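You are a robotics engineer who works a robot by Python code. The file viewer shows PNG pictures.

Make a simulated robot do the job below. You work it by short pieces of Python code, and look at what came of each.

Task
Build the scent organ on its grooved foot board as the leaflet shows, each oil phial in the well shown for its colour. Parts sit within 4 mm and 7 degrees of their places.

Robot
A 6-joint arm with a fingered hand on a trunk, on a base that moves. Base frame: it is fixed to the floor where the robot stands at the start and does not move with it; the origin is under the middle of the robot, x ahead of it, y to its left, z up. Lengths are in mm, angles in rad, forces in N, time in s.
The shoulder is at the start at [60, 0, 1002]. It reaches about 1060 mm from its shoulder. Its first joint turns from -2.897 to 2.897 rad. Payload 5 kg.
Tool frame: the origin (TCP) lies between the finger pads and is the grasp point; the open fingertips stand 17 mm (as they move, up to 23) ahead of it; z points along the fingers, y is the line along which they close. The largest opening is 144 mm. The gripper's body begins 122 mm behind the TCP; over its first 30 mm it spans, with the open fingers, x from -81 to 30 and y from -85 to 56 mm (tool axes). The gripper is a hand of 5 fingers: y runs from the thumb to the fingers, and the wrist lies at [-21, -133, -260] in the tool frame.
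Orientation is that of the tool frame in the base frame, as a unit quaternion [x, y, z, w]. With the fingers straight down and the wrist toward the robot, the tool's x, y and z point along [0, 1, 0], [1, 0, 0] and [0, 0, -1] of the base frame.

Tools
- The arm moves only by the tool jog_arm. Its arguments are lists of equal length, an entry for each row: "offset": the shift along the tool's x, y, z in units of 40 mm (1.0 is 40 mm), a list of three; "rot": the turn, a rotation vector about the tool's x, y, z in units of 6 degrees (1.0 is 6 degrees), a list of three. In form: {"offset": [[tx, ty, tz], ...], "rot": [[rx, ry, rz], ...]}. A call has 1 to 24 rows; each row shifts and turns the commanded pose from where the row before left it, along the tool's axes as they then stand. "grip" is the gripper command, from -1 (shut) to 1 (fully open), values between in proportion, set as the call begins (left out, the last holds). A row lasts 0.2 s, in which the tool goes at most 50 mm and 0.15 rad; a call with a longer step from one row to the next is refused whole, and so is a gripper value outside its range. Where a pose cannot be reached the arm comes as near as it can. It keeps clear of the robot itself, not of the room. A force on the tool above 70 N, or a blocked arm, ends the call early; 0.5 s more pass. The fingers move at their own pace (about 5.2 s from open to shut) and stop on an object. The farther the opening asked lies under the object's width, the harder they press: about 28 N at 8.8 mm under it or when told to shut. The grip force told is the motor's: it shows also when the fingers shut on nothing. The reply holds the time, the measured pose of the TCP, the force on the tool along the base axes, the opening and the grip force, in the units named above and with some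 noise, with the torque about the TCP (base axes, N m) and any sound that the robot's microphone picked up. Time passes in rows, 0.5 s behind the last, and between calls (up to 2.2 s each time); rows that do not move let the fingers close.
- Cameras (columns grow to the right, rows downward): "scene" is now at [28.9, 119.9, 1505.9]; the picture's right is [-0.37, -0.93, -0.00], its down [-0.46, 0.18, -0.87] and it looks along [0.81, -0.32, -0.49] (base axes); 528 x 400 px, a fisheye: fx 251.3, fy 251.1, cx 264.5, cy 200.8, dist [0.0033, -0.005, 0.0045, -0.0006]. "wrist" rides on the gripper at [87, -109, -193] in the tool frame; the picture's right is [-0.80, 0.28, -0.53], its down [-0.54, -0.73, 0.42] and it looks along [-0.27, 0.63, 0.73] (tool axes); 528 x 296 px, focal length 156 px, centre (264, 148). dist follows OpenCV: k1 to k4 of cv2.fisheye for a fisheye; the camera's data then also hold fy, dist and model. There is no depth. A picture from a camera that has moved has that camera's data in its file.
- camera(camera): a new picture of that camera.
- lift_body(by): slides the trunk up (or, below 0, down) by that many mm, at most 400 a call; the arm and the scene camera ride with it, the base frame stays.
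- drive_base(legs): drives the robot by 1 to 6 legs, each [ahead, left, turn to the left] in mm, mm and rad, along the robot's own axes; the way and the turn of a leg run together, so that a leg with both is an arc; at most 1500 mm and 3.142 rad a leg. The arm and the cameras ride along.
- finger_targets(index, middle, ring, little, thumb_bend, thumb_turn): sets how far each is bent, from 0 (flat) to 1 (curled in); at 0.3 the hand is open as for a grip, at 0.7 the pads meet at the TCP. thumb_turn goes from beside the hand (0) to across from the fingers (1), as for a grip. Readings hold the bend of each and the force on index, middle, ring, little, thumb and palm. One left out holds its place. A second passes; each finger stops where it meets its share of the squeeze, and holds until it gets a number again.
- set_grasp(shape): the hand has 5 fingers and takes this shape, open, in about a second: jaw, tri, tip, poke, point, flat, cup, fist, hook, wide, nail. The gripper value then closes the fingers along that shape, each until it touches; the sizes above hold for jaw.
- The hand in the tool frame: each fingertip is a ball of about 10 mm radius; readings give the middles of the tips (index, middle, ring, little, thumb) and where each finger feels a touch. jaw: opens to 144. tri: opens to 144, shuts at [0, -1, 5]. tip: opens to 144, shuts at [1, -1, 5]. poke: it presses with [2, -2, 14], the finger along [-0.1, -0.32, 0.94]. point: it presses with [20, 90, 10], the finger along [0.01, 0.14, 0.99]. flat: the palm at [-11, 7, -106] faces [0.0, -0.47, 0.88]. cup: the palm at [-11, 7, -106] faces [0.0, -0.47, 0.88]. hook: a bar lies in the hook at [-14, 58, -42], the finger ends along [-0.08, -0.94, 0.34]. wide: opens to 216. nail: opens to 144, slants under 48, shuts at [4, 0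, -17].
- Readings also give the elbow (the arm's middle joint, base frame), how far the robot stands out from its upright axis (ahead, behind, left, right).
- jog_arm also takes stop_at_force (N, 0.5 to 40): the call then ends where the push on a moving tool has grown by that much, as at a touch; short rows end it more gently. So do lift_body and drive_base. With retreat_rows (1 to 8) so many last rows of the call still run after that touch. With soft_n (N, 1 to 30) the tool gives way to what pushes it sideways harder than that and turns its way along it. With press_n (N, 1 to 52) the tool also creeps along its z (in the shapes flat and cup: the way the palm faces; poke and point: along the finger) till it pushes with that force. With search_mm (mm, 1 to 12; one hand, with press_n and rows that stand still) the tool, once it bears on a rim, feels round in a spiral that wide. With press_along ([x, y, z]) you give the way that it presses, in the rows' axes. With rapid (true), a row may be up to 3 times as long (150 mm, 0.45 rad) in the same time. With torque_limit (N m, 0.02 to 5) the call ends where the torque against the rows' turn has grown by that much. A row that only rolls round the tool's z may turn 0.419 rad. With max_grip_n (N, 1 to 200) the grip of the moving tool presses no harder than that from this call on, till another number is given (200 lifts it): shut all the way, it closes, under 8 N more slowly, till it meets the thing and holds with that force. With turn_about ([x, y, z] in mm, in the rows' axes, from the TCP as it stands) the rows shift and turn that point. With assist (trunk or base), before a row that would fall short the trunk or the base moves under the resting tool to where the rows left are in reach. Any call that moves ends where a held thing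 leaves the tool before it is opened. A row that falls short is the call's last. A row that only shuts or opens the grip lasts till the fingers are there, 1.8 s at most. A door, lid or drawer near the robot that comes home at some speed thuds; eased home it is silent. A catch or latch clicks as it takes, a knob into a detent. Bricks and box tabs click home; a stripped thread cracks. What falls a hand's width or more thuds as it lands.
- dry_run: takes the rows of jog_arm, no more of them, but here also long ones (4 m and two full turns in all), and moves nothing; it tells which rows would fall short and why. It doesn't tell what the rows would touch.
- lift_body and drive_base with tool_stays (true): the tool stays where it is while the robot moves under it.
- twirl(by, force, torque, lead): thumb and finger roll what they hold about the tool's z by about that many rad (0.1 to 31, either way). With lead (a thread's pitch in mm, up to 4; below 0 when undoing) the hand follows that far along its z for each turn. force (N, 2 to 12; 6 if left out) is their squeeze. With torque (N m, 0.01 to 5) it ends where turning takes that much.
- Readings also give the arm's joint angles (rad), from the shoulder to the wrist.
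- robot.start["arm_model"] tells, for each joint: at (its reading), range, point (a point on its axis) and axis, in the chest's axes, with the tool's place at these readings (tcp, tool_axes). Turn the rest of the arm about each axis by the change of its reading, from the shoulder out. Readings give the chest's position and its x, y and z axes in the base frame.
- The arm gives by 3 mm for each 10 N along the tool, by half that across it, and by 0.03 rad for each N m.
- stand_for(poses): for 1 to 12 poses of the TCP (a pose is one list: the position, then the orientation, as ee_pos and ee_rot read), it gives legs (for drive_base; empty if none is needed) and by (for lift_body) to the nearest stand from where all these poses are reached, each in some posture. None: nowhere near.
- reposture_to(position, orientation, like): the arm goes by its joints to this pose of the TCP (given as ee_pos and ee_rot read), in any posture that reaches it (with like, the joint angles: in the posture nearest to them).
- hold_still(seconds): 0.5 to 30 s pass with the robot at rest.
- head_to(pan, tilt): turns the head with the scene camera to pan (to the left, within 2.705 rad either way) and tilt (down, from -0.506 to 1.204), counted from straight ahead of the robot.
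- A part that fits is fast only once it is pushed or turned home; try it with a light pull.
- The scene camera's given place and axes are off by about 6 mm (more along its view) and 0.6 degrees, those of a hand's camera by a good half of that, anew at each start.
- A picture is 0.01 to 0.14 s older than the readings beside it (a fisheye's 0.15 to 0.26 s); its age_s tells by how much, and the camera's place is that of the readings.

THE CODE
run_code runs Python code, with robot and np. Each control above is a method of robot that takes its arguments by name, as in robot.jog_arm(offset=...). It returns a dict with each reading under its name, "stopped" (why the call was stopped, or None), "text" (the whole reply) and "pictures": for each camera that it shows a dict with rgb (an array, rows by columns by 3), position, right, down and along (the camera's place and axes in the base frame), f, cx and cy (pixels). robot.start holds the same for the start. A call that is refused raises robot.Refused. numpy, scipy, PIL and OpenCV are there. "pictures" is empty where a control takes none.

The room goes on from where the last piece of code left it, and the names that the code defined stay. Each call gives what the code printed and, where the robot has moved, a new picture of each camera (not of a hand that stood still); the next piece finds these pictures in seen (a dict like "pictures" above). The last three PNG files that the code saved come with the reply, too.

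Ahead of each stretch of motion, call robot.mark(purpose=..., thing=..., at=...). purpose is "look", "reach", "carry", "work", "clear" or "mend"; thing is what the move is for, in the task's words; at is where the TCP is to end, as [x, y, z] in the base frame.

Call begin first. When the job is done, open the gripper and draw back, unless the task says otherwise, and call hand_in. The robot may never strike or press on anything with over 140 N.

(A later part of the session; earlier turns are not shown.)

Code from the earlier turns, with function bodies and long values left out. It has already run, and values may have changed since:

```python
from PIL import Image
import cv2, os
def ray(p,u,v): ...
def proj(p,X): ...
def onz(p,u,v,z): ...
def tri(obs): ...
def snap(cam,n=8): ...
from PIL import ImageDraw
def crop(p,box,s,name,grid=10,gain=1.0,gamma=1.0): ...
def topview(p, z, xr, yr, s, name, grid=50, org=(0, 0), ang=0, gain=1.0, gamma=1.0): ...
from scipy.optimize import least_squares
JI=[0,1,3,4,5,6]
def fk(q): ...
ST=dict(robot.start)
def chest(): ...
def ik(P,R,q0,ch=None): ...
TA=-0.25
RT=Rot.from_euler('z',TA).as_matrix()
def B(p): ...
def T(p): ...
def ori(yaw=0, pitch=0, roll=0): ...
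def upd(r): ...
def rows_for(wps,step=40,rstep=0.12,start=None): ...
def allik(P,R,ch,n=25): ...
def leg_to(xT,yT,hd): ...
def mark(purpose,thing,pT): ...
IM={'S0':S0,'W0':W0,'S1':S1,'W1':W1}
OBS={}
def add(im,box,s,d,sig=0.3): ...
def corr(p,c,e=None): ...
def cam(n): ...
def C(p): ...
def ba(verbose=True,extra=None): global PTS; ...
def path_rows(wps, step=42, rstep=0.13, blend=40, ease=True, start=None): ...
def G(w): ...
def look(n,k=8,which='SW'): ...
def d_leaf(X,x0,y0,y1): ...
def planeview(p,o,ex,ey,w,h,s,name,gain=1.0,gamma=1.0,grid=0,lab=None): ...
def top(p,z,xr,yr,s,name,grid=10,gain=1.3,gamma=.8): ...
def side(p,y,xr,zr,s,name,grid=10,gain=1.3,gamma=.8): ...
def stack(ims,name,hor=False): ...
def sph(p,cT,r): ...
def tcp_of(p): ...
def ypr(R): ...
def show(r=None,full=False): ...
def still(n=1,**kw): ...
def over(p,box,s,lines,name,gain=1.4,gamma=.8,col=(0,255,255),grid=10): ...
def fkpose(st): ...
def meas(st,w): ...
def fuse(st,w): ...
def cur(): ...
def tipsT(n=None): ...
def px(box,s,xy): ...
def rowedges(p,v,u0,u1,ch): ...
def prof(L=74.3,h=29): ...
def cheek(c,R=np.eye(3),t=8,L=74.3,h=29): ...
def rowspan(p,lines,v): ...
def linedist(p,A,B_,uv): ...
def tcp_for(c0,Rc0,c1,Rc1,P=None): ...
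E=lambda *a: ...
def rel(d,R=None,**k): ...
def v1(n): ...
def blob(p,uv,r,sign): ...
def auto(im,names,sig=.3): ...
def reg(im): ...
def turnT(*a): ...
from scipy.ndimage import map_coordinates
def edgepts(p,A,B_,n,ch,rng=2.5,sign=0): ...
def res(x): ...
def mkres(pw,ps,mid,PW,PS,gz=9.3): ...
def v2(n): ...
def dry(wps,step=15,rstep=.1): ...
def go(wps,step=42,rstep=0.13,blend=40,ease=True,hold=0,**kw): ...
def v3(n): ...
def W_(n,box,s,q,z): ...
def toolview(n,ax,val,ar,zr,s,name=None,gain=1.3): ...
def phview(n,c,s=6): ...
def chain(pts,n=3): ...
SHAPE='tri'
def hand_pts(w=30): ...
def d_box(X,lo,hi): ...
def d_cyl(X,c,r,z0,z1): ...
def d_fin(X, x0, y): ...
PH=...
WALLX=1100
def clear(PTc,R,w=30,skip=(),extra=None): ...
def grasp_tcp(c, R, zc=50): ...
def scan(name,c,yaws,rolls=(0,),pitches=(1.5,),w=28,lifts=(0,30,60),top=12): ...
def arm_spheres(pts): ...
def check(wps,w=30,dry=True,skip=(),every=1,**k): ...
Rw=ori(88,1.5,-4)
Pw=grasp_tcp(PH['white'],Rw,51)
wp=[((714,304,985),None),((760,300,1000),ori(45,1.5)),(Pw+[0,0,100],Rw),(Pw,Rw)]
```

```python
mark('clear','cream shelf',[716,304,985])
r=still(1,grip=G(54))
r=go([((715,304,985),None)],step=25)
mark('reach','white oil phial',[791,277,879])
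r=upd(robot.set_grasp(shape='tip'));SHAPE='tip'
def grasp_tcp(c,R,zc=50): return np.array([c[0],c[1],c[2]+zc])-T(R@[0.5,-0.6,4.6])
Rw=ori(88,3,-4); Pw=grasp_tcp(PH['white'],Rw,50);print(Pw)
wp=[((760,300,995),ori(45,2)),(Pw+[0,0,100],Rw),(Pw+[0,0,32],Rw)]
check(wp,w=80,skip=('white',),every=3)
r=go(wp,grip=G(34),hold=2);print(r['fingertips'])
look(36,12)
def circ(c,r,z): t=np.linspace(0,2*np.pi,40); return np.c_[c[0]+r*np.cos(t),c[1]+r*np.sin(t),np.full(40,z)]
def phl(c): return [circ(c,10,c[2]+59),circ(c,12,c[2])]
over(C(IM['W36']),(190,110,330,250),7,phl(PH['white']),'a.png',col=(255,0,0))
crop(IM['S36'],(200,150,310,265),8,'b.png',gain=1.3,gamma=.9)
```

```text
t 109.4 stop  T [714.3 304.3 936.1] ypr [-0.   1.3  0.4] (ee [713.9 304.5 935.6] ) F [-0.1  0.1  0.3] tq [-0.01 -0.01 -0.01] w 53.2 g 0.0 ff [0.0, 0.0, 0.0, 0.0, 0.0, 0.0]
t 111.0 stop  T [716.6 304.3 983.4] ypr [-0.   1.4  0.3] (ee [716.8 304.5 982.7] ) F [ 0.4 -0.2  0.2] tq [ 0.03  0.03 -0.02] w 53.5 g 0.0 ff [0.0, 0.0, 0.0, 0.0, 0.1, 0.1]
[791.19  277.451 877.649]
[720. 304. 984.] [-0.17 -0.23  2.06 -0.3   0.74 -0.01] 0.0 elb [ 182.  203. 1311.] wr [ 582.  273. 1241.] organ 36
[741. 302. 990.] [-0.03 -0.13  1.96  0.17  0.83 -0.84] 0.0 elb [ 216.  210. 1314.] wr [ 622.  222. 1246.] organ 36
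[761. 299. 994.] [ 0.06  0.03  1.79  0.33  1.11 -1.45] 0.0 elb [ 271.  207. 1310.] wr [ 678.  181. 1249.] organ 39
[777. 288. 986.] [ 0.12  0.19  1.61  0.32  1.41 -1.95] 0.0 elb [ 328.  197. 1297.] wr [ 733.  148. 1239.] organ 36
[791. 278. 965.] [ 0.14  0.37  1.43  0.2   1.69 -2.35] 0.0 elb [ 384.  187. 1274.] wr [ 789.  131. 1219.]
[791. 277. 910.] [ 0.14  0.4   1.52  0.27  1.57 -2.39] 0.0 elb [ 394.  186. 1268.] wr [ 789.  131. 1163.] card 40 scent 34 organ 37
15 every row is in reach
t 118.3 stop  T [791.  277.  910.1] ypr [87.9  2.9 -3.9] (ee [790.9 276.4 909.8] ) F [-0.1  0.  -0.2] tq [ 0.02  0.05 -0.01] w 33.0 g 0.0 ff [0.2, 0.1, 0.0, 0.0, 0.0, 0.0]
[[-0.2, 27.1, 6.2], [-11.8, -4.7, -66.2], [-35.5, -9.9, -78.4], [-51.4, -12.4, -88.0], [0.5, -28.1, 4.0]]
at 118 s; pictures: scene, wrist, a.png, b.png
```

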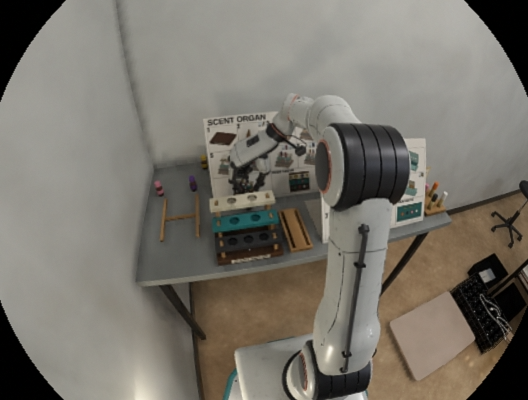

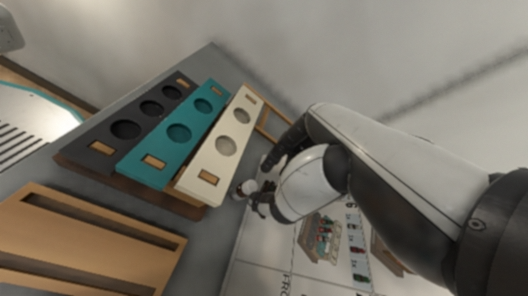

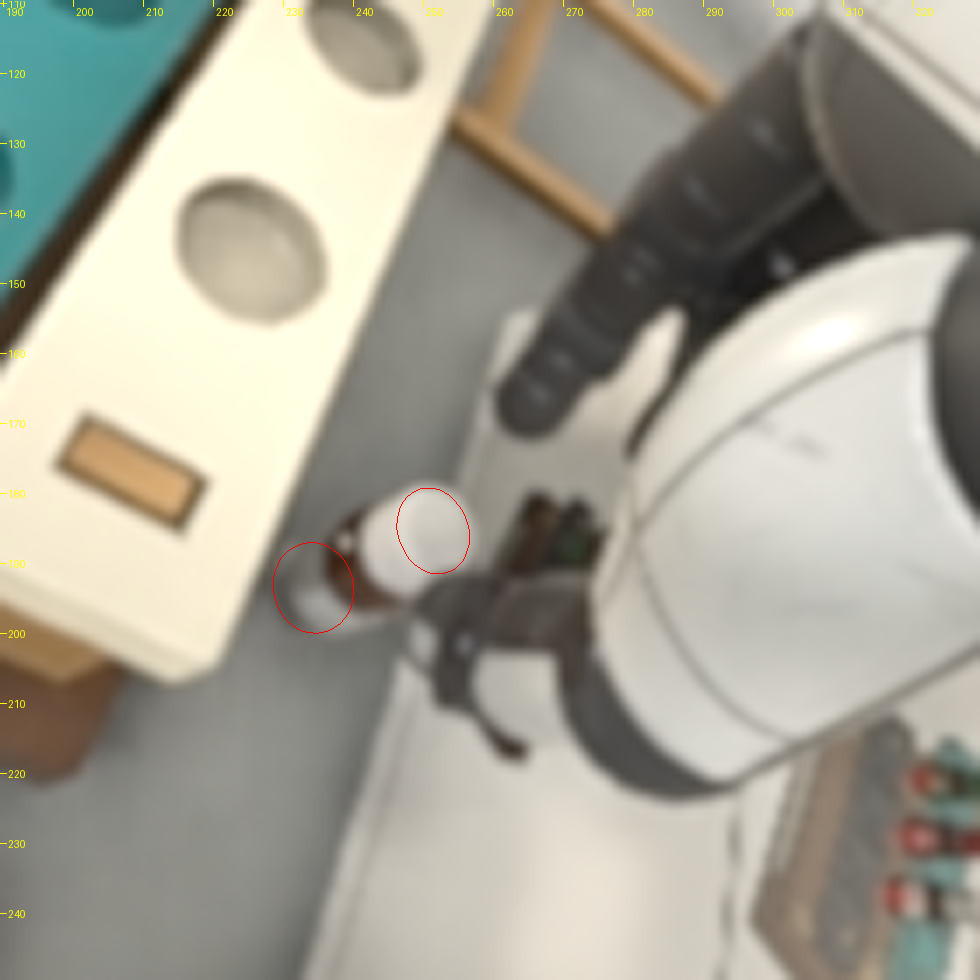

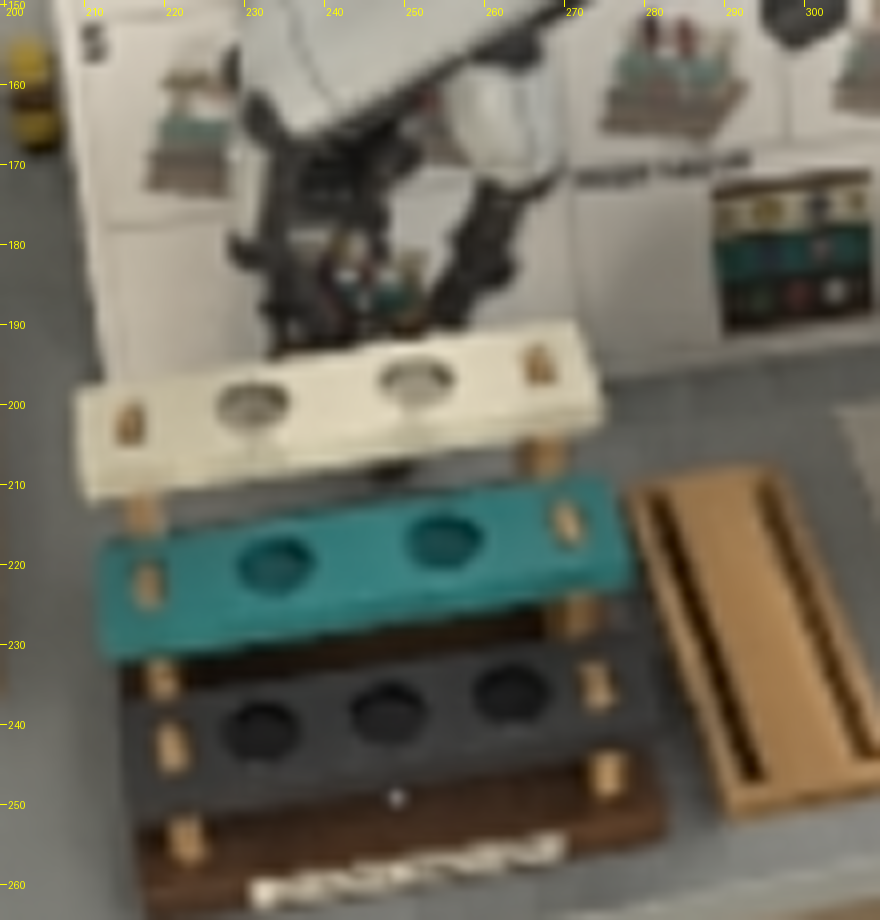

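```python
def rim(im,c,r=14,rng=2.2,n=32):
    # fit a horizontal circle's centre to the picture's edges; returns the centre's pixel
    p=C(IM[im]); c=np.array(c,float); ch=np.sqrt(p['f32'].mean(2)); ts=np.arange(-rng,rng+.01,.05)
    for it in range(2):
        Q=[]
        for a in np.arange(n)*2*np.pi/n:
            d=np.array([np.cos(a),np.sin(a),0]); u0=proj(p,B(c+r*d))[0]; nr=proj(p,B(c+(r+1)*d))[0]-u0; nr/=np.linalg.norm(nr)
            q=u0+ts[:,None]*nr; g=np.gradient(map_coordinates(ch,[q[:,1],q[:,0]],order=3)); Q.append(T(onz(p,*q[g.argmax()],c[2]))[:2])
        Q=np.array(Q); s=least_squares(lambda x:np.linalg.norm(Q-x[:2],axis=1)-x[2],[c[0],c[1],r],loss='cauchy',f_scale=.5); c[:2]=s.x[:2]
    return proj(p,B(c))[0],c,s.x[2],np.median(np.abs(s.fun))
WELL={'green':(613.3,348,878),'red':(613.3,304,878),'white':(613.3,260,878),'purple':(663.3,334,908),'pink':(663.3,274,908),'yellow':(713.3,334,938),'blue':(713.3,274,938)}
for im,ns in(('W35',['green','red','white','purple','yellow']),('W34',['green','red','white','purple','pink']),('W36',list(WELL)),('S36',list(WELL))):
    for n in ns:
        uv,c,rr,e=rim(im,WELL[n],rng=2.2 if im[0]=='W' else 1.5);print(im,n,c.round(1),round(rr,1),round(e,2)); OBS[(im,'w_'+n)]=(*uv,.25)
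add('W36',(190,110),7,dict(white=(435,530,.5)))
ba(False)
for n in PTS:
    if n[0]=='w' or n in('pink','purple'):print(n,PTS[n].round(1))
```

```text
W35 green [612.5 346.5 878. ] 13.8 0.09
W35 red [612.  302.7 878. ] 14.1 0.15
W35 white [611.8 258.6 878. ] 13.8 0.23
W35 purple [662.4 332.9 908. ] 13.6 0.14
W35 yellow [714.1 332.4 938. ] 13.7 0.12
W34 green [613.5 348.  878. ] 13.8 0.15
W34 red [613.1 304.4 878. ] 14.2 0.11
W34 white [612.9 260.4 878. ] 13.8 0.17
W34 purple [663.3 334.6 908. ] 13.5 0.1
W34 pink [662.8 274.5 908. ] 13.6 0.13
W36 green [613.  348.5 878. ] 13.1 0.14
W36 red [612.9 304.2 878. ] 13.2 0.14
W36 white [612.9 260.  878. ] 13.5 0.1
W36 purple [662.9 335.3 908. ] 13.4 0.13
W36 pink [662.9 274.9 908. ] 13.6 0.08
W36 yellow [714.1 335.8 938. ] 13.5 0.13
W36 blue [714.4 275.1 938. ] 13.9 0.09
S36 green [615.4 347.7 878. ] 13.1 0.34
S36 red [614.6 302.7 878. ] 13.4 0.3
S36 white [615.5 259.3 878. ] 13.1 0.2
S36 purple [664.7 334.1 908. ] 13.4 0.31
S36 pink [664.7 273.8 908. ] 13.2 0.36
S36 yellow [716.  333.9 938. ] 13.2 0.33
S36 blue [716.4 273.4 938. ] 13.4 0.35
cost 107.97216023081816 n 417
{'S': array([ 1.861,  1.209, -0.257, -0.014,  0.004, -0.   ]), 'W': array([ 0.921,  1.176, -1.135,  0.002, -0.   ,  0.002])} [1.695 2.051 1.617 0.002 0.002 0.001 1.1   0.945 1.403 0.002 0.002 0.001]
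pink [930.9 599.3 881.1]
purple [928.1 465.9 883.3]
w_blue [713.8 273.9 940. ]
w_green [613.4 347.4 879.7]
w_pink [662.7 274.2 909.4]
w_purple [662.9 334.1 909.7]
w_red [613.  303.6 879.2]
w_white [613.  259.8 879.2]
w_yellow [713.5 333.8 940.2]
white [790.8 276.9 883.1]
at 118 s; pictures: none, as the robot has not moved
```

```python
WELL={n:PTS['w_'+n].copy() for n in WELL}
Pw=grasp_tcp((791.1,277,823.5),Rw,50)
r=go([(Pw,Rw)],step=5,ease=False,stop_at_force=2)
assert not r['stopped']
r=still(4,grip=-1,max_grip_n=8);print(r['fingertips']); Pg=T(cur()[0]); Rg=cur()[1]
look(37,8,'W')
assert 14<r['width']<24 and r['finger forces'][0]>3
mark('carry','white oil phial into the front right well',WELL['white']+[0,0,47])
d=WELL['white']-[791,277,823.5]
wp=[(Pg+[0,0,135],None),((700,265,1022),None),(Pg+d+[0,0,65],None),(Pg+d+[0,0,7],None)]
check(wp,w=20,skip=('white',),every=2,blend=20,step=35)
r=go(wp,blend=20,step=35);print(r['fingertips'])
look(38,12)
c=WELL['white']+[0,0,7]
stack([over(C(IM['W37']),(215,155,285,225),9,phl(PH['white']),None,col=(255,0,0)),over(C(IM['W38']),(215,155,285,225),9,phl(c)+[circ(c,14,879.2)],None,col=(255,0,0))],'a.png',True)
stack([crop(IM['S38'],(240,200,290,255),11,'/tmp/t.bmp',gain=1.6,gamma=.8),over(C(IM['S38']),(240,200,290,255),11,phl(c)+[circ(c,14,879.2)],None,col=(255,0,0))],'b.png',True)
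```

```text
t 120.1 stop  T [788.9 277.2 878.4] ypr [87.9  2.9 -3.9] (ee [789.3 278.5 878.8] ) F [ 0.8 -0.4 -0.3] tq [0.01 0.01 0.01] w 33.0 g 0.1 ff [0.0, 0.0, 0.1, 0.0, 0.0, 0.0]
t 122.2 stop  T [788.9 277.3 878.4] ypr [87.9  2.9 -3.9] (ee [789.2 278.6 878.8] ) F [ 0.  -0.   0.1] tq [ 0.01  0.04 -0.03] w 16.0 g 8.4 ff [7.4, 0.1, 0.0, 0.0, 7.5, 0.0]
   touch [[-0.1, 9.8, 6.2], None, None, None, [-1.1, -10.3, 5.1]]
[[2.4, 16.8, 6.9], [-11.7, -3.6, -81.1], [-35.8, -7.4, -92.8], [-52.2, -8.7, -100.2], [-0.2, -19.4, 4.4]]
[789. 277. 895.] [ 0.14  0.4   1.55  0.28  1.54 -2.39] 0.0 elb [ 396.  185. 1267.] wr [ 787.  131. 1149.] card 30 scent 29 organ 31
[789. 277. 964.] [ 0.14  0.36  1.44  0.2   1.68 -2.35] 0.0 elb [ 383.  187. 1274.] wr [ 787.  131. 1218.]
[ 771.  275. 1015.] [ 0.15  0.29  1.41  0.14  1.8  -2.34] 0.0 elb [ 361.  189. 1284.] wr [ 769.  128. 1269.]
[ 703.  266. 1020.] [ 0.18  0.11  1.63  0.14  1.79 -2.39] 0.0 elb [ 298.  195. 1304.] wr [ 702.  119. 1274.]
[ 637.  262. 1006.] [ 0.22 -0.07  1.86  0.15  1.77 -2.45] 0.0 elb [ 237.  206. 1312.] wr [ 636.  115. 1260.]
[611. 260. 958.] [ 0.24 -0.12  2.03  0.21  1.66 -2.49] 0.0 elb [ 221.  210. 1313.] wr [ 609.  114. 1212.] organ 44
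[611. 260. 941.] [ 0.24 -0.1   2.06  0.23  1.62 -2.5 ] 0.0 elb [ 226.  209. 1313.] wr [ 609.  114. 1195.] organ 31
12 every row is in reach
t 125.1 stop  T [612.  259.9 941.3] ypr [87.9  2.9 -3.8] (ee [611.9 260.4 941.2] ) F [ 0.2  0.4 -0.1] tq [-0.01 -0.02 -0.01] w 16.0 g 8.1 ff [7.5, 0.0, 0.0, 0.0, 7.4, 0.1]
   touch [[0.5, 10.0, 5.9], None, None, None, [-0.2, -11.1, 5.1]]
[[2.4, 16.8, 6.9], [-12.4, -2.9, -82.6], [-36.4, -6.7, -92.8], [-52.8, -6.9, -101.4], [0.8, -19.1, 3.6]]
at 125 s; pictures: scene, wrist, a.png, b.png
```

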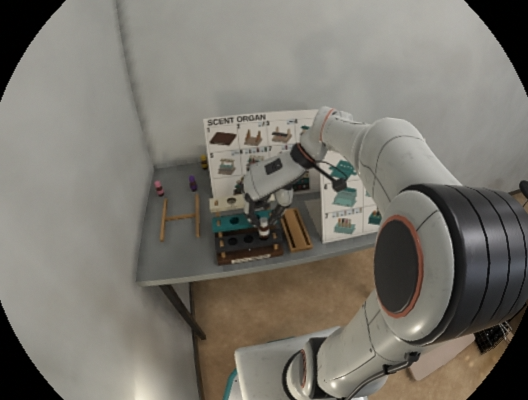

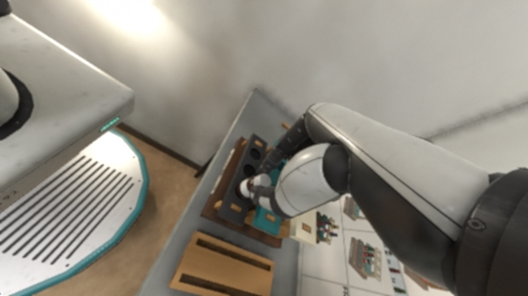

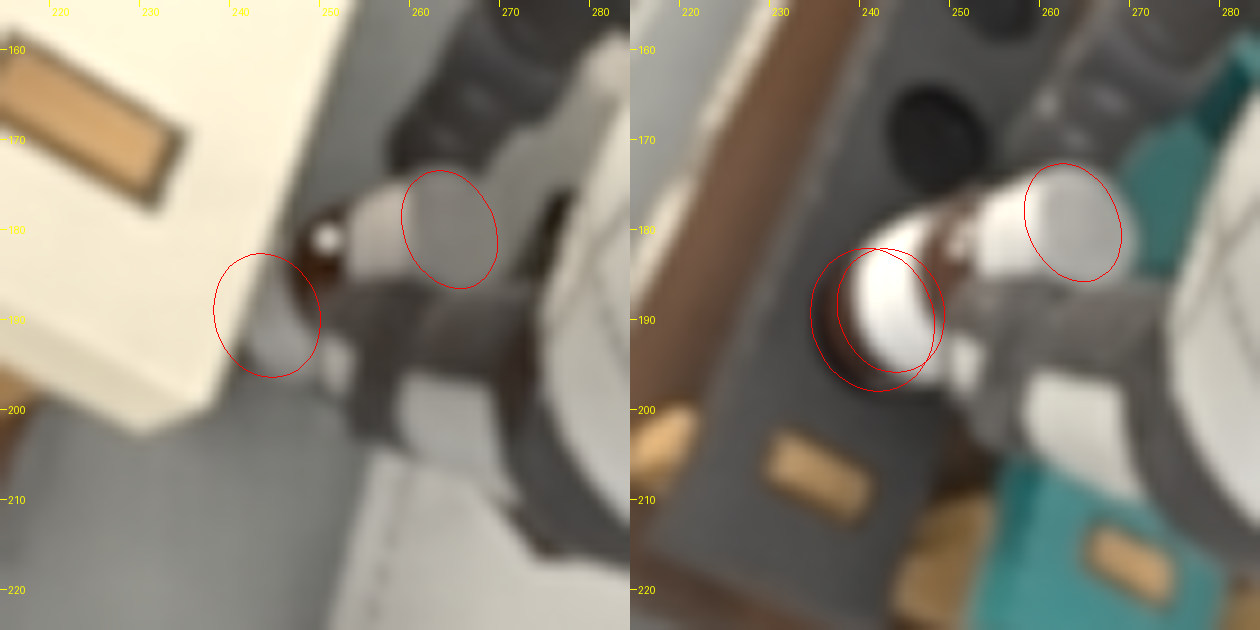

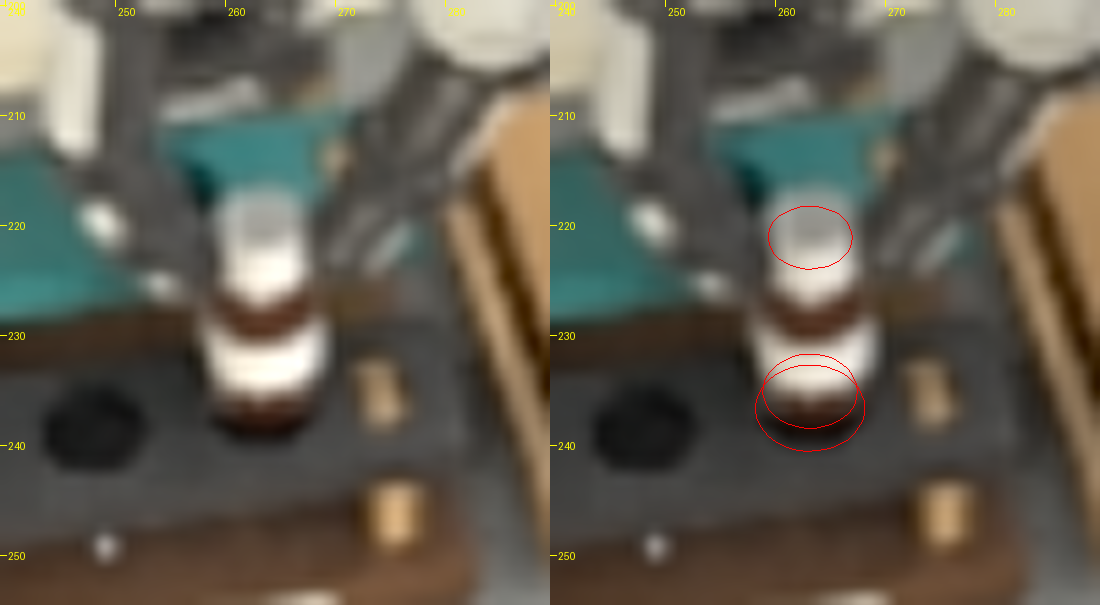

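```python
P=T(cur()[0])
r=go([(P+[-.8,0,-2],None),(P+[-.8,0,-22],None)],step=2,blend=1,ease=False,stop_at_force=2.5,hold=2);print(r['fingertips'])
look(39,12)
c=WELL['white']+[0,0,T(cur()[0])[2]-P[2]+7];print(c)
over(C(IM['W39']),(215,155,285,225),9,phl(c)+[circ(c,14,879.2)],'a.png',col=(255,0,0))
stack([crop(IM['S39'],(240,200,290,255),11,'/tmp/t.bmp',gain=1.6,gamma=.8),over(C(IM['S39']),(240,200,290,255),11,phl(c)+[circ(c,14,879.2)],None,col=(255,0,0))],'b.png',True)
```

```text
t 127.8 stop stopped in row 11: the force on the tool changed by as much as was asked; the commanded pose now lies on the row's line, as far along as the tool got T [611.3 260.2 925.2] ypr [87.9  2.9 -4. ] (ee [610.8 260.2 924.9] ) F [-0.7 -0.1  0.5] tq [-0.02 -0.01 -0.03] w 15.9 g 8.2 ff [7.7, 0.0, 0.1, 0.0, 7.6, 0.1]
   touch [[1.0, 10.3, 6.2], None, None, None, [1.1, -11.0, 4.6]]
[[1.4, 17.4, 5.2], [-12.4, -2.9, -82.6], [-35.9, -5.7, -92.3], [-53.2, -6.9, -99.6], [1.6, -19.5, 4.2]]
[612.96  259.771 870.084]
at 128 s; pictures: scene, wrist, a.png, b.png
```

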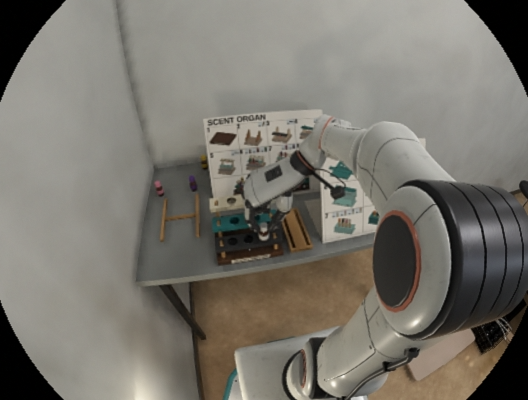

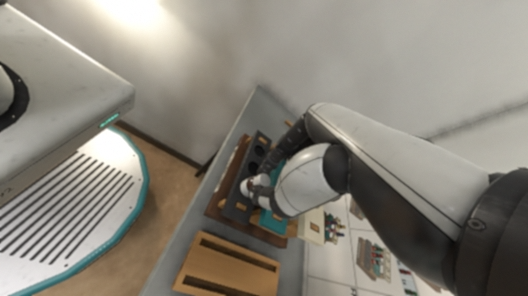

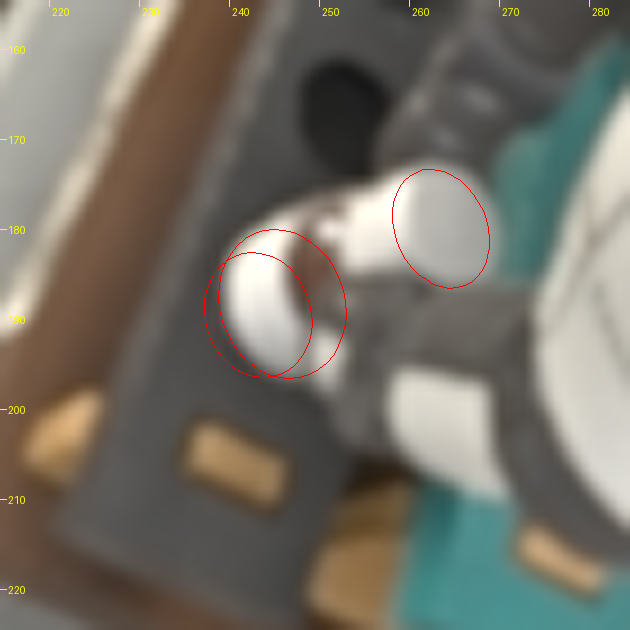

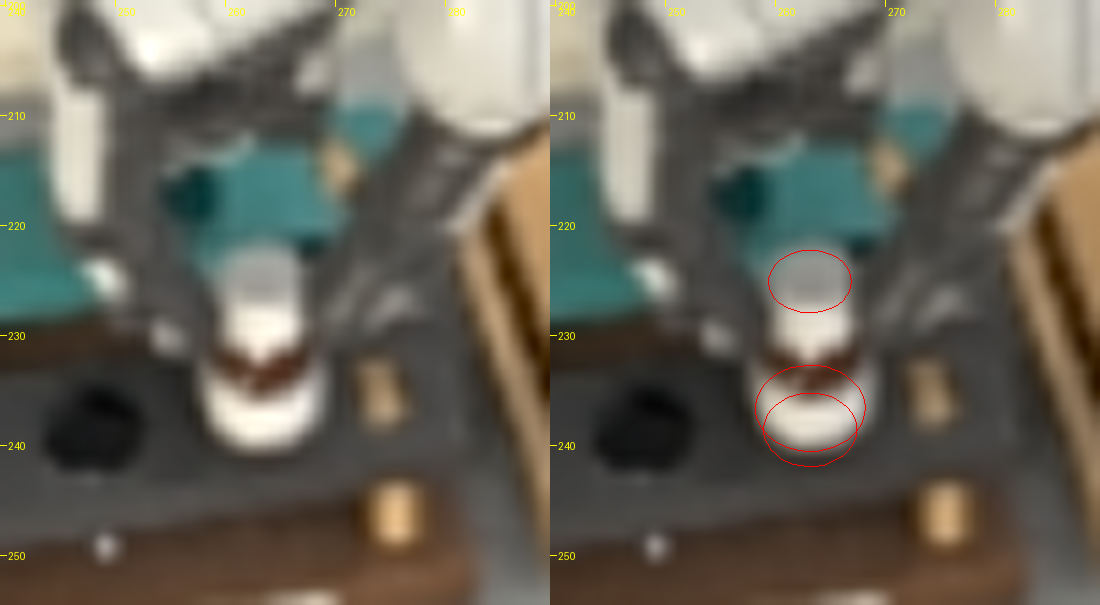

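```python
def blocked(Cc,X,x0,y0,y1):
    n=np.array([.872,0,-.49]);o=np.array([x0,0,826.]); t=((o-Cc)@n)/((X-Cc)@n); Q=Cc+t[:,None]*(X-Cc)
    return (t>0)&(t<1)&(Q[:,1]>y0)&(Q[:,1]<y1)&(Q[:,2]<1091)&(Q[:,2]>820)
hm=np.zeros((296,528),np.uint8); cv2.fillPoly(hm,[np.array([(255,165),(280,122),(315,100),(490,170),(528,165),(528,296),(430,296),(345,200),(290,228),(247,205)],np.int32)],1)
xs=np.arange(1110,560,-2.);ys=np.arange(660,-500,-2.);XX,YY=np.meshgrid(xs,ys,indexing='ij');X=np.c_[XX.ravel(),YY.ravel(),np.full(XX.size,878.)]
vis=np.zeros(len(X),bool)
for n in IM:
    if n[0]=='S' and n not in('S1','S26'): continue
    p=C(IM[n]);Cc=T(p['position']);uv=np.round(proj(p,B(X))).astype(int)
    ok=((B(X)-p['position'])@p['along']>0)&(uv[:,0]>=0)&(uv[:,0]<528)&(uv[:,1]>=0)&(uv[:,1]<(296 if n[0]=='W' else 400))
    if n[0]=='W': ok[ok]=hm[uv[ok,1],uv[ok,0]]==0
    else: ok&=X[:,1]>-150
    vis|=ok&~blocked(Cc,X,823,-27,395)&~blocked(Cc,X,592,-338,81)
im=Image.fromarray((vis.reshape(XX.shape)*160+60).astype(np.uint8)).convert('RGB').resize((1160,550));d=ImageDraw.Draw(im)
for n,c in PH.items(): d.ellipse([660-c[1]-12,1110-c[0]-12,660-c[1]+12,1110-c[0]+12],fill=n)
for x0,y0,y1 in((823,-27,395),(592,-338,81)): d.rectangle([660-y1,1110-x0-192,660-y0,1110-x0],outline='red')
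for y in range(-400,700,100): d.text((660-y,2),str(y),fill='red')
for x in range(600,1101,100): d.text((2,1110-x),str(x),fill='red')
im.save('a.png')
print('teal sheet',[T(onz(cam('W12'),*q,824)).round() for q in[(244,87),(212,96),(236,68),(206,47)]])
print('yellow',tri([(cam('S1'),222.5,163.2),(C(IM['W25']),*px((180,60),6,(600,64))),(C(IM['S36']),*px((200,150),8,(32,48)))])[0]@RT)
stack([crop(IM['W6'],(0,0,180,150),4,'/tmp/t.bmp',gain=2),crop(IM['W35'],(140,0,320,150),4,'/tmp/t.bmp',gain=1.6)],'b.png',True)
stack([crop(IM[n],(295,115,375,175),7,'/tmp/t.bmp',gain=1.2) for n in('S1','S27')],'c.png',True)
```

```text
teal sheet [array([ 830., -329.,  824.]), array([ 888., -146.,  824.]), array([ 906., -426.,  824.]), array([1040., -401.,  824.])]
yellow [1061.74   420.581  881.593]
at 128 s; pictures: a.png, b.png, c.png
```

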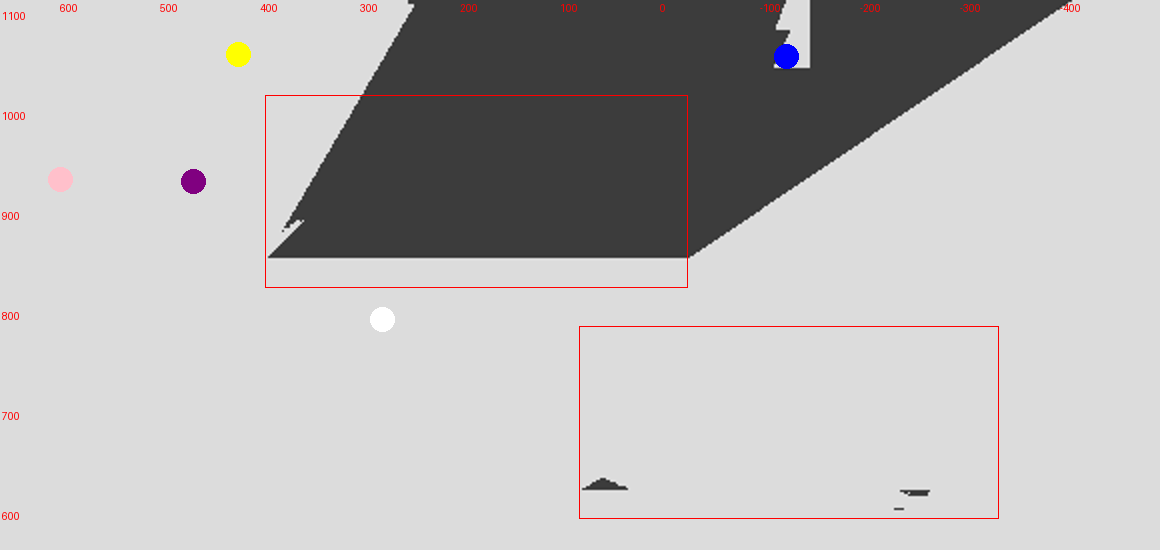

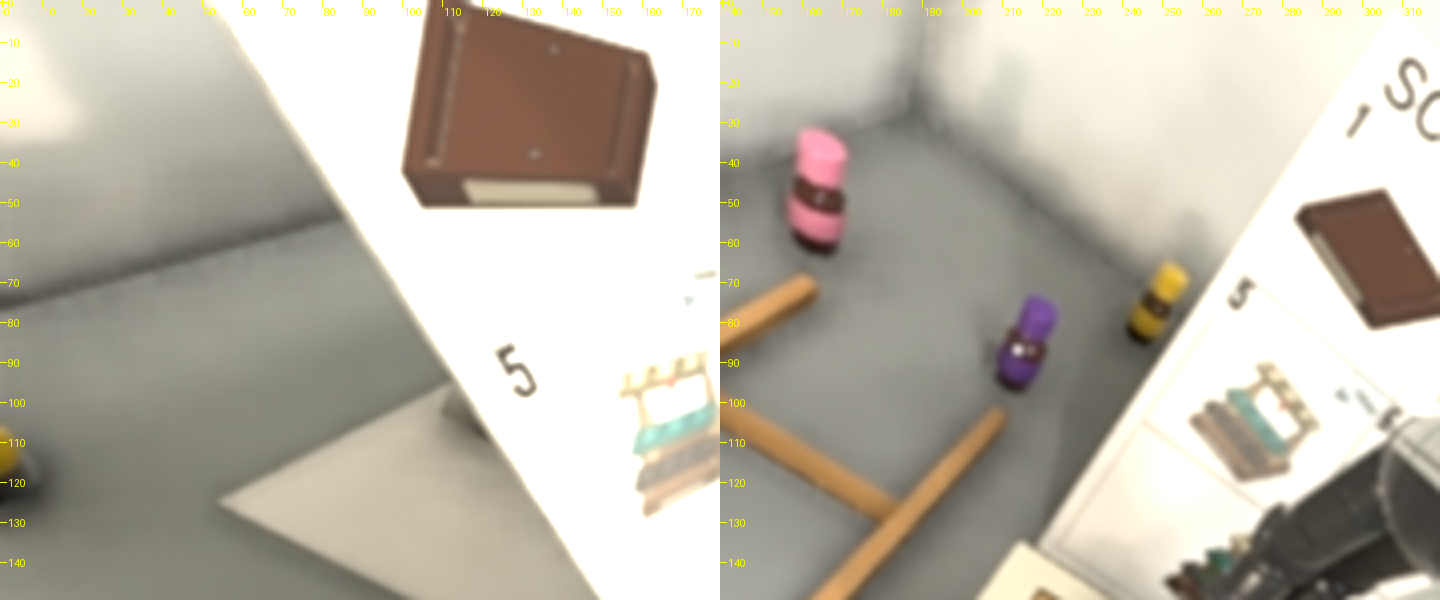

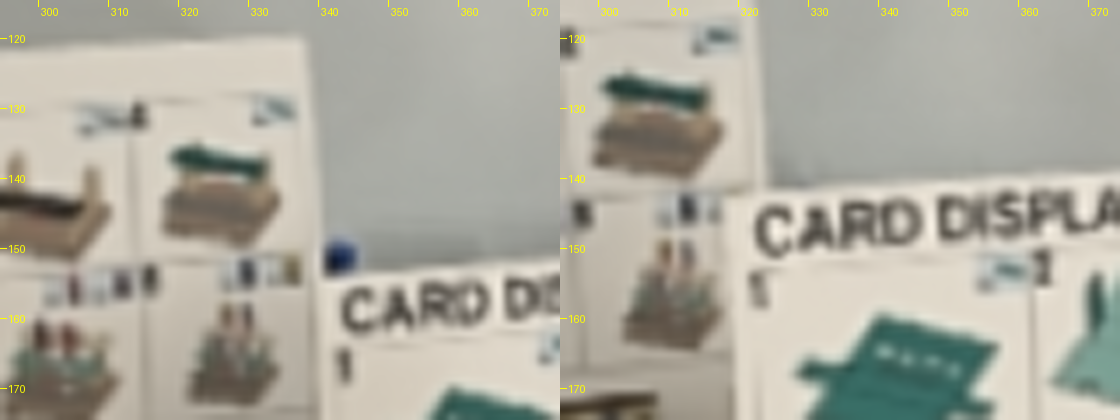

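```python
def inchest(n,st=None):
    p=dict(C(IM[n])); st=st or IM[n]['st']; c=np.array(st['chest position']);A=np.array(st['chest axes'])
    p['position']=A@(p['position']-c)
    for k in('right','down','along'): p[k]=A@p[k]
    return p
print(tri([(inchest('S39'),339,328),(inchest('W39'),134,91)]))
print(onz(inchest('S39'),235,351,-230),onz(inchest('S39'),339,328,-230))
print('back edge',[T(onz(cam('W6'),*q,823.5)).round() for q in[(0,76),(40,65),(85,53)]],'foot',T(onz(cam('W6'),54,125,826)),T(onz(cam('W6'),110,104,826)))
print('fin card',tri([(cam('W12'),227,145),(cam('W3'),240,126),(cam('W6'),253.5,99.5)])[0]@RT,tri([(cam('W12'),298,106),(C(IM['W13']),310,97.5),(cam('W2'),293,97)]))
print(T(tri([(cam('W12'),298,106),(C(IM['W13']),310,97.5),(cam('W2'),293,97)])[0]))
print('lTL',tri([(cam('S1'),227,127.7),(C(IM['W35']),307.5,3.5),(C(IM['W22']),461,62.5),(C(IM['W21']),427.5,85)]));print(T(tri([(cam('S1'),227,127.7),(C(IM['W35']),307.5,3.5),(C(IM['W22']),461,62.5),(C(IM['W21']),427.5,85)])[0]))
```

```text
(array([201.713,   4.639, -11.238]), [array([-30.1, -23.1]), array([-154.8,  -35.2])])
[ 184.368  183.604 -230.   ] [ 184.021 -118.773 -230.   ]
back edge [array([1112.,  363.,  823.]), array([1112.,  313.,  823.]), array([1112.,  237.,  823.])] foot [1011.832  392.215  826.   ] [999.468 312.176 826.   ]
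fin card [771.873  -4.717 824.184] (array([ 684.884, -187.684, 1022.878]), [array([ 0.3, -0.8]), array([-0.6, -0.5]), array([0.2, 1.1])])
[ 710.026  -12.406 1022.878]
lTL (array([1036.453,  139.174, 1087.414]), [array([0. , 0.3]), array([ 0.8, -0.9]), array([-1.3,  0.1]), array([ 0.4, -0. ])])
[ 969.8    391.27  1087.414]
at 128 s; pictures: none, as the robot has not moved
```

```python
print(tri([(inchest('S39'),235,351),(inchest('W39'),134,91)]))
WALLX=1112; PH['yellow']=(1061,420.6,823.5); PH['white']=tuple(WELL['white']-[0,0,9])
def d_leaf(X,x0,y0,y1):
    o=np.array([x0,0,825.]); u=np.array([.4924,0,.8704]); s=np.clip((X-o)@u,0,302)
    Q=o+s[:,None]*u; Q[:,1]=np.clip(X[:,1],y0,y1); return np.linalg.norm(X-Q,axis=1)-2
def d_fin(X,x0,y):
    n=np.array([198,62.]);n/=np.linalg.norm(n); e=np.maximum(np.maximum((X[:,[0,2]]-[x0+181,825])@n,X[:,2]-1030),(X[:,[0,2]]-[x0,825])@[-.87,.492])
    return np.hypot(np.maximum(e,0),X[:,1]-y)-2
_HP={}
def clear(PTc,R,w=30,skip=(),extra=None,raw=False):
    H=_HP.get((SHAPE,w))
    if H is None: H=_HP[(SHAPE,w)]=hand_pts(w)
    X=np.array(PTc)+T(H[:,:3]@R.T); r=H[:,3]
    if extra is not None: X=np.vstack([X,extra[:,:3]]); r=np.r_[r,extra[:,3]]
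    m=lambda d:(d-r).min()
    o=dict(card=min(m(d_leaf(X,592,-338,81)),m(d_fin(X,592,-5)),m(d_fin(X,592,-253))),scent=min(m(d_leaf(X,822,-27,393)),m(d_fin(X,822,309)),m(d_fin(X,822,57))),wall=m(655-X[:,1]),back=m(WALLX-X[:,0]),
      organ=min(m(d_box(X,(591+50*i,210,823),(637+50*i,398,880+30*i))) for i in range(3)),table=m(X[:,2]-824))
    o['ph']=min([m(d_cyl(X,np.array(c[:2]),11,c[2],c[2]+59)) for n,c in PH.items() if n not in skip])
    return o if raw else {k:int(round(v)) for k,v in o.items()}
for c in[(1060,240,823.5),(1060,140,823.5),(1060,10,823.5)]:
    print(c);scan('x',c,range(-180,180,10),range(-40,41,5),(-25,-15,-5,3,15,25),w=30,lifts=(0,),top=4)
scan('blue',PH['blue'],range(-120,121,10),range(-30,31,5),(3,10),top=4)
scan('yellow',PH['yellow'],range(-120,121,10),range(-30,31,5),(3,10),top=4)
```

```text
(array([ 177.73 ,  181.781, -199.612]), [array([-0.1, -0.1]), array([-0.2, -0. ])])
(1060, 240, 823.5)
x (10, 130, -5, -30, {'scent': 19, 'back': 10, 'table': 38})
x (15, 140, -15, -30, {'scent': 15, 'back': 17, 'table': 33})
x (21, 120, 25, -40, {'scent': 22, 'back': 21, 'table': 30})
x (12, 120, 15, -35, {'scent': 12, 'back': 17, 'table': 34})
(1060, 140, 823.5)
x (15, 130, 3, -40, {'scent': 15, 'back': 19, 'table': 39})
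x (17, 120, 15, -35, {'scent': 22, 'back': 17, 'table': 34})
x (8, 120, 3, -30, {'scent': 8, 'back': 20, 'table': 39})
x (10, 130, -5, -30, {'scent': 19, 'back': 10, 'table': 38})
(1060, 10, 823.5)
x (21, 110, 3, -30, {'scent': 21, 'back': 24, 'table': 39})
x (20, 120, 3, -30, {'scent': 22, 'back': 20, 'table': 39})
x (19, 100, 3, -30, {'scent': 19, 'back': 20, 'table': 39})
x (17, 110, 3, -25, {'scent': 26, 'back': 17, 'table': 39})
blue (26, 100, 3, -30, {'back': 26, 'table': 39})
blue (30, 110, 3, -30, {'back': 30, 'table': 39})
blue (23, 110, 3, -25, {'back': 23, 'table': 39})
blue (26, 120, 3, -30, {'back': 26, 'table': 39})
yellow (11, -60, 10, 0, {'scent': 15, 'wall': 34, 'back': 11, 'table': 36})
yellow (11, -70, 10, 5, {'scent': 13, 'wall': 26, 'back': 11, 'table': 36})
yellow (5, -60, 3, 0, {'scent': 13, 'back': 5, 'table': 39})
yellow (4, -60, 3, 5, {'scent': 4, 'back': 11, 'table': 39})
at 128 s; pictures: none, as the robot has not moved
```

```python
crop(IM['S21'],(380,230,528,370),6,'a.png',gain=1.3)
for z in(0,50,100,200):
    print(z,T(onz(cam('W0'),214,254,z)).round(),T(onz(cam('W1'),235,270.5,z)).round(),[T(onz(cam('S21'),*q,z)).round() for q in[(400,313),(452,285),(424,369)]])
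```

```text
0 [ 441. -485.    0.] [ 427. -477.    0.] [array([ 464., -521.,    0.]), array([  489., -1064.,     0.]), array([  52., -518.,   -0.])]
50 [ 435. -470.   50.] [ 426. -453.   50.] [array([ 454., -488.,   50.]), array([  478., -1012.,    50.]), array([  56., -486.,   50.])]
100 [ 429. -455.  100.] [ 426. -430.  100.] [array([ 445., -455.,  100.]), array([ 468., -960.,  100.]), array([  61., -453.,  100.])]
200 [ 418. -425.  200.] [ 426. -384.  200.] [array([ 425., -389.,  200.]), array([ 447., -857.,  200.]), array([  71., -387.,  200.])]
at 128 s; pictures: a.png
```

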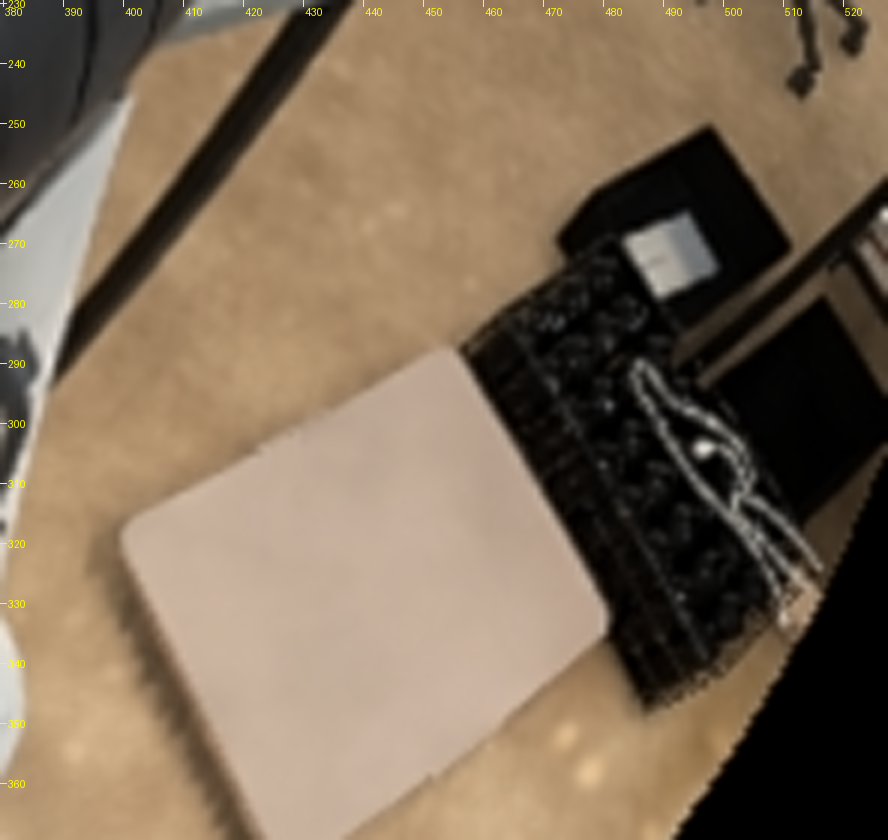

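```python
mark('clear','white oil phial',[613,260,1000])
r=still(1,grip=G(32))
P=T(cur()[0])
r=go([(P+[0,0,45],None),((690,250,1010),ori(50,3))],step=35,blend=20)
look(40,10)
mark('look','red and green oil phials behind the leaflets',[860,-30,1180])
r=upd(robot.lift_body(by=170));show(r)
r=upd(robot.drive_base(legs=[leg_to(330,-70,TA)]));show(r);print(T(r['chest position']),r['chest axes'])
look(41,16)
crop(IM['S41'],(120,110,360,310),5,'a.png',gain=1.4,gamma=.8)
crop(IM['W40'],(120,110,330,296),5,'b.png',gain=1.4,gamma=.8)
```

```text
t 129.5 stop  T [611.3 260.2 925.2] ypr [87.9  2.9 -3.9] (ee [610.8 260.2 924.9] ) F [-0.  -0.1 -0. ] tq [-0.    0.01  0.01] w 30.4 g 0.0 ff [0.0, 0.0, 0.0, 0.0, 0.1, 0.0]
t 131.9 stop  T [ 689.6  251.3 1010.6] ypr [50.2  3.4 -0. ] (ee [ 689.3  251.4 1010.5] ) F [-0.2  0.1 -0.6] tq [-0.02 -0.01  0.01] w 30.4 g 0.0 ff [0.0, 0.0, 0.0, 0.1, 0.0, 0.0]
t 134.6 stop  T [ 689.7  250.3 1179.2] ypr [50.2  3.4 -0.1] (ee [ 689.4  249.3 1179.1] ) F [0.1 0.  0.1] tq [-0.    0.01  0.04] w 30.4 g 0.0 ff [0.0, 0.0, 0.1, 0.0, 0.0, 0.0]
t 136.8 stop  T [ 858.8  -18.4 1179.4] ypr [50.8  3.1  0.2] (ee [ 858.9  -19.3 1179.6] ) F [-0.1  0.6 -0.2] tq [-0.02  0.03  0.  ] w 30.4 g 0.0 ff [0.0, 0.1, 0.1, 0.0, 0.1, 0.0]
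[ 331.734  -65.566 1126.3  ] [[0.9713, -0.2378, -0.0004], [0.2378, 0.9713, -0.0007], [0.0005, 0.0006, 1.0]]
at 137 s; pictures: scene, wrist, a.png, b.png
```

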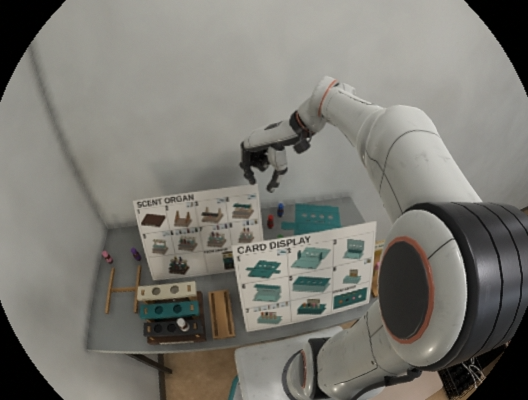

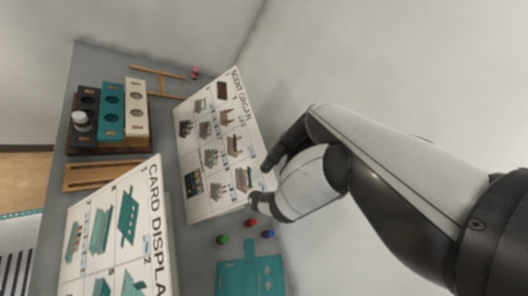

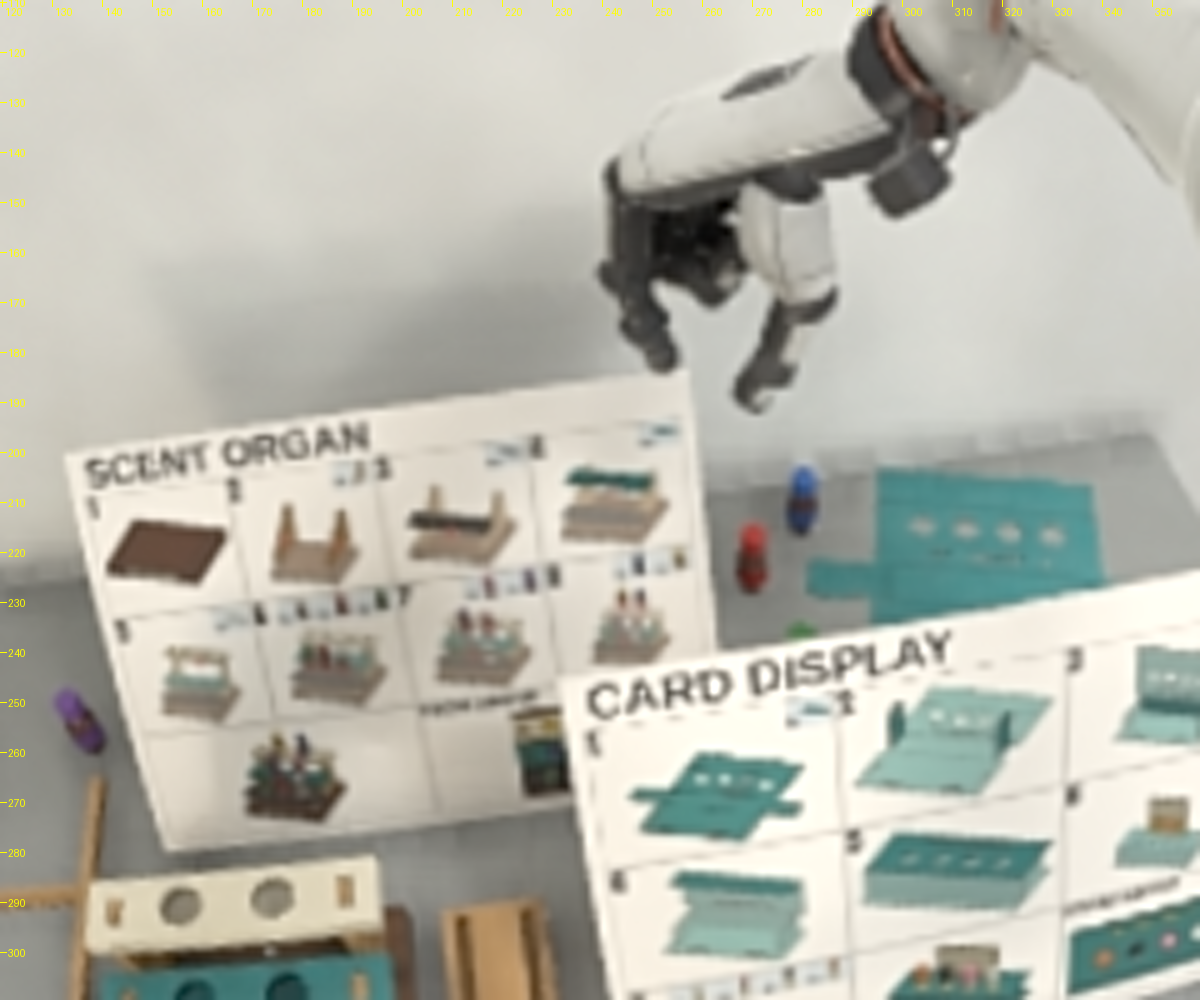

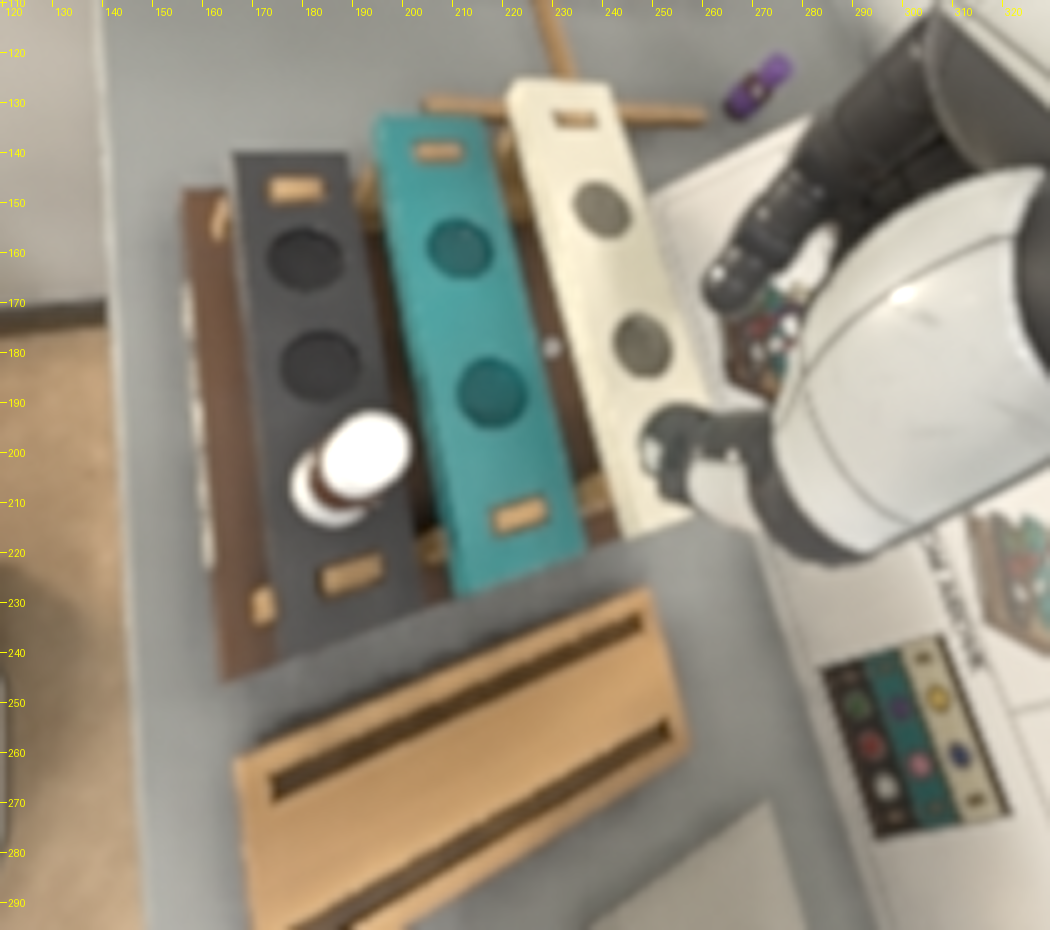

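```python
crop(IM['W41'],(200,195,300,270),11,'a.png',grid=5,gain=1.5,gamma=.8)
crop(IM['S41'],(255,195,305,245),14,'b.png',grid=5,gain=1.5,gamma=.8)
P,R=cur();H=hand_pts(30);p=C(IM['S41'])
over(p,(225,60,365,200),7,[sph(p,T(P+R@h[:3]),h[3]) for h in H[::2]],'c.png',col=(255,0,0))
```

```text
at 137 s; pictures: a.png, b.png, c.png
```

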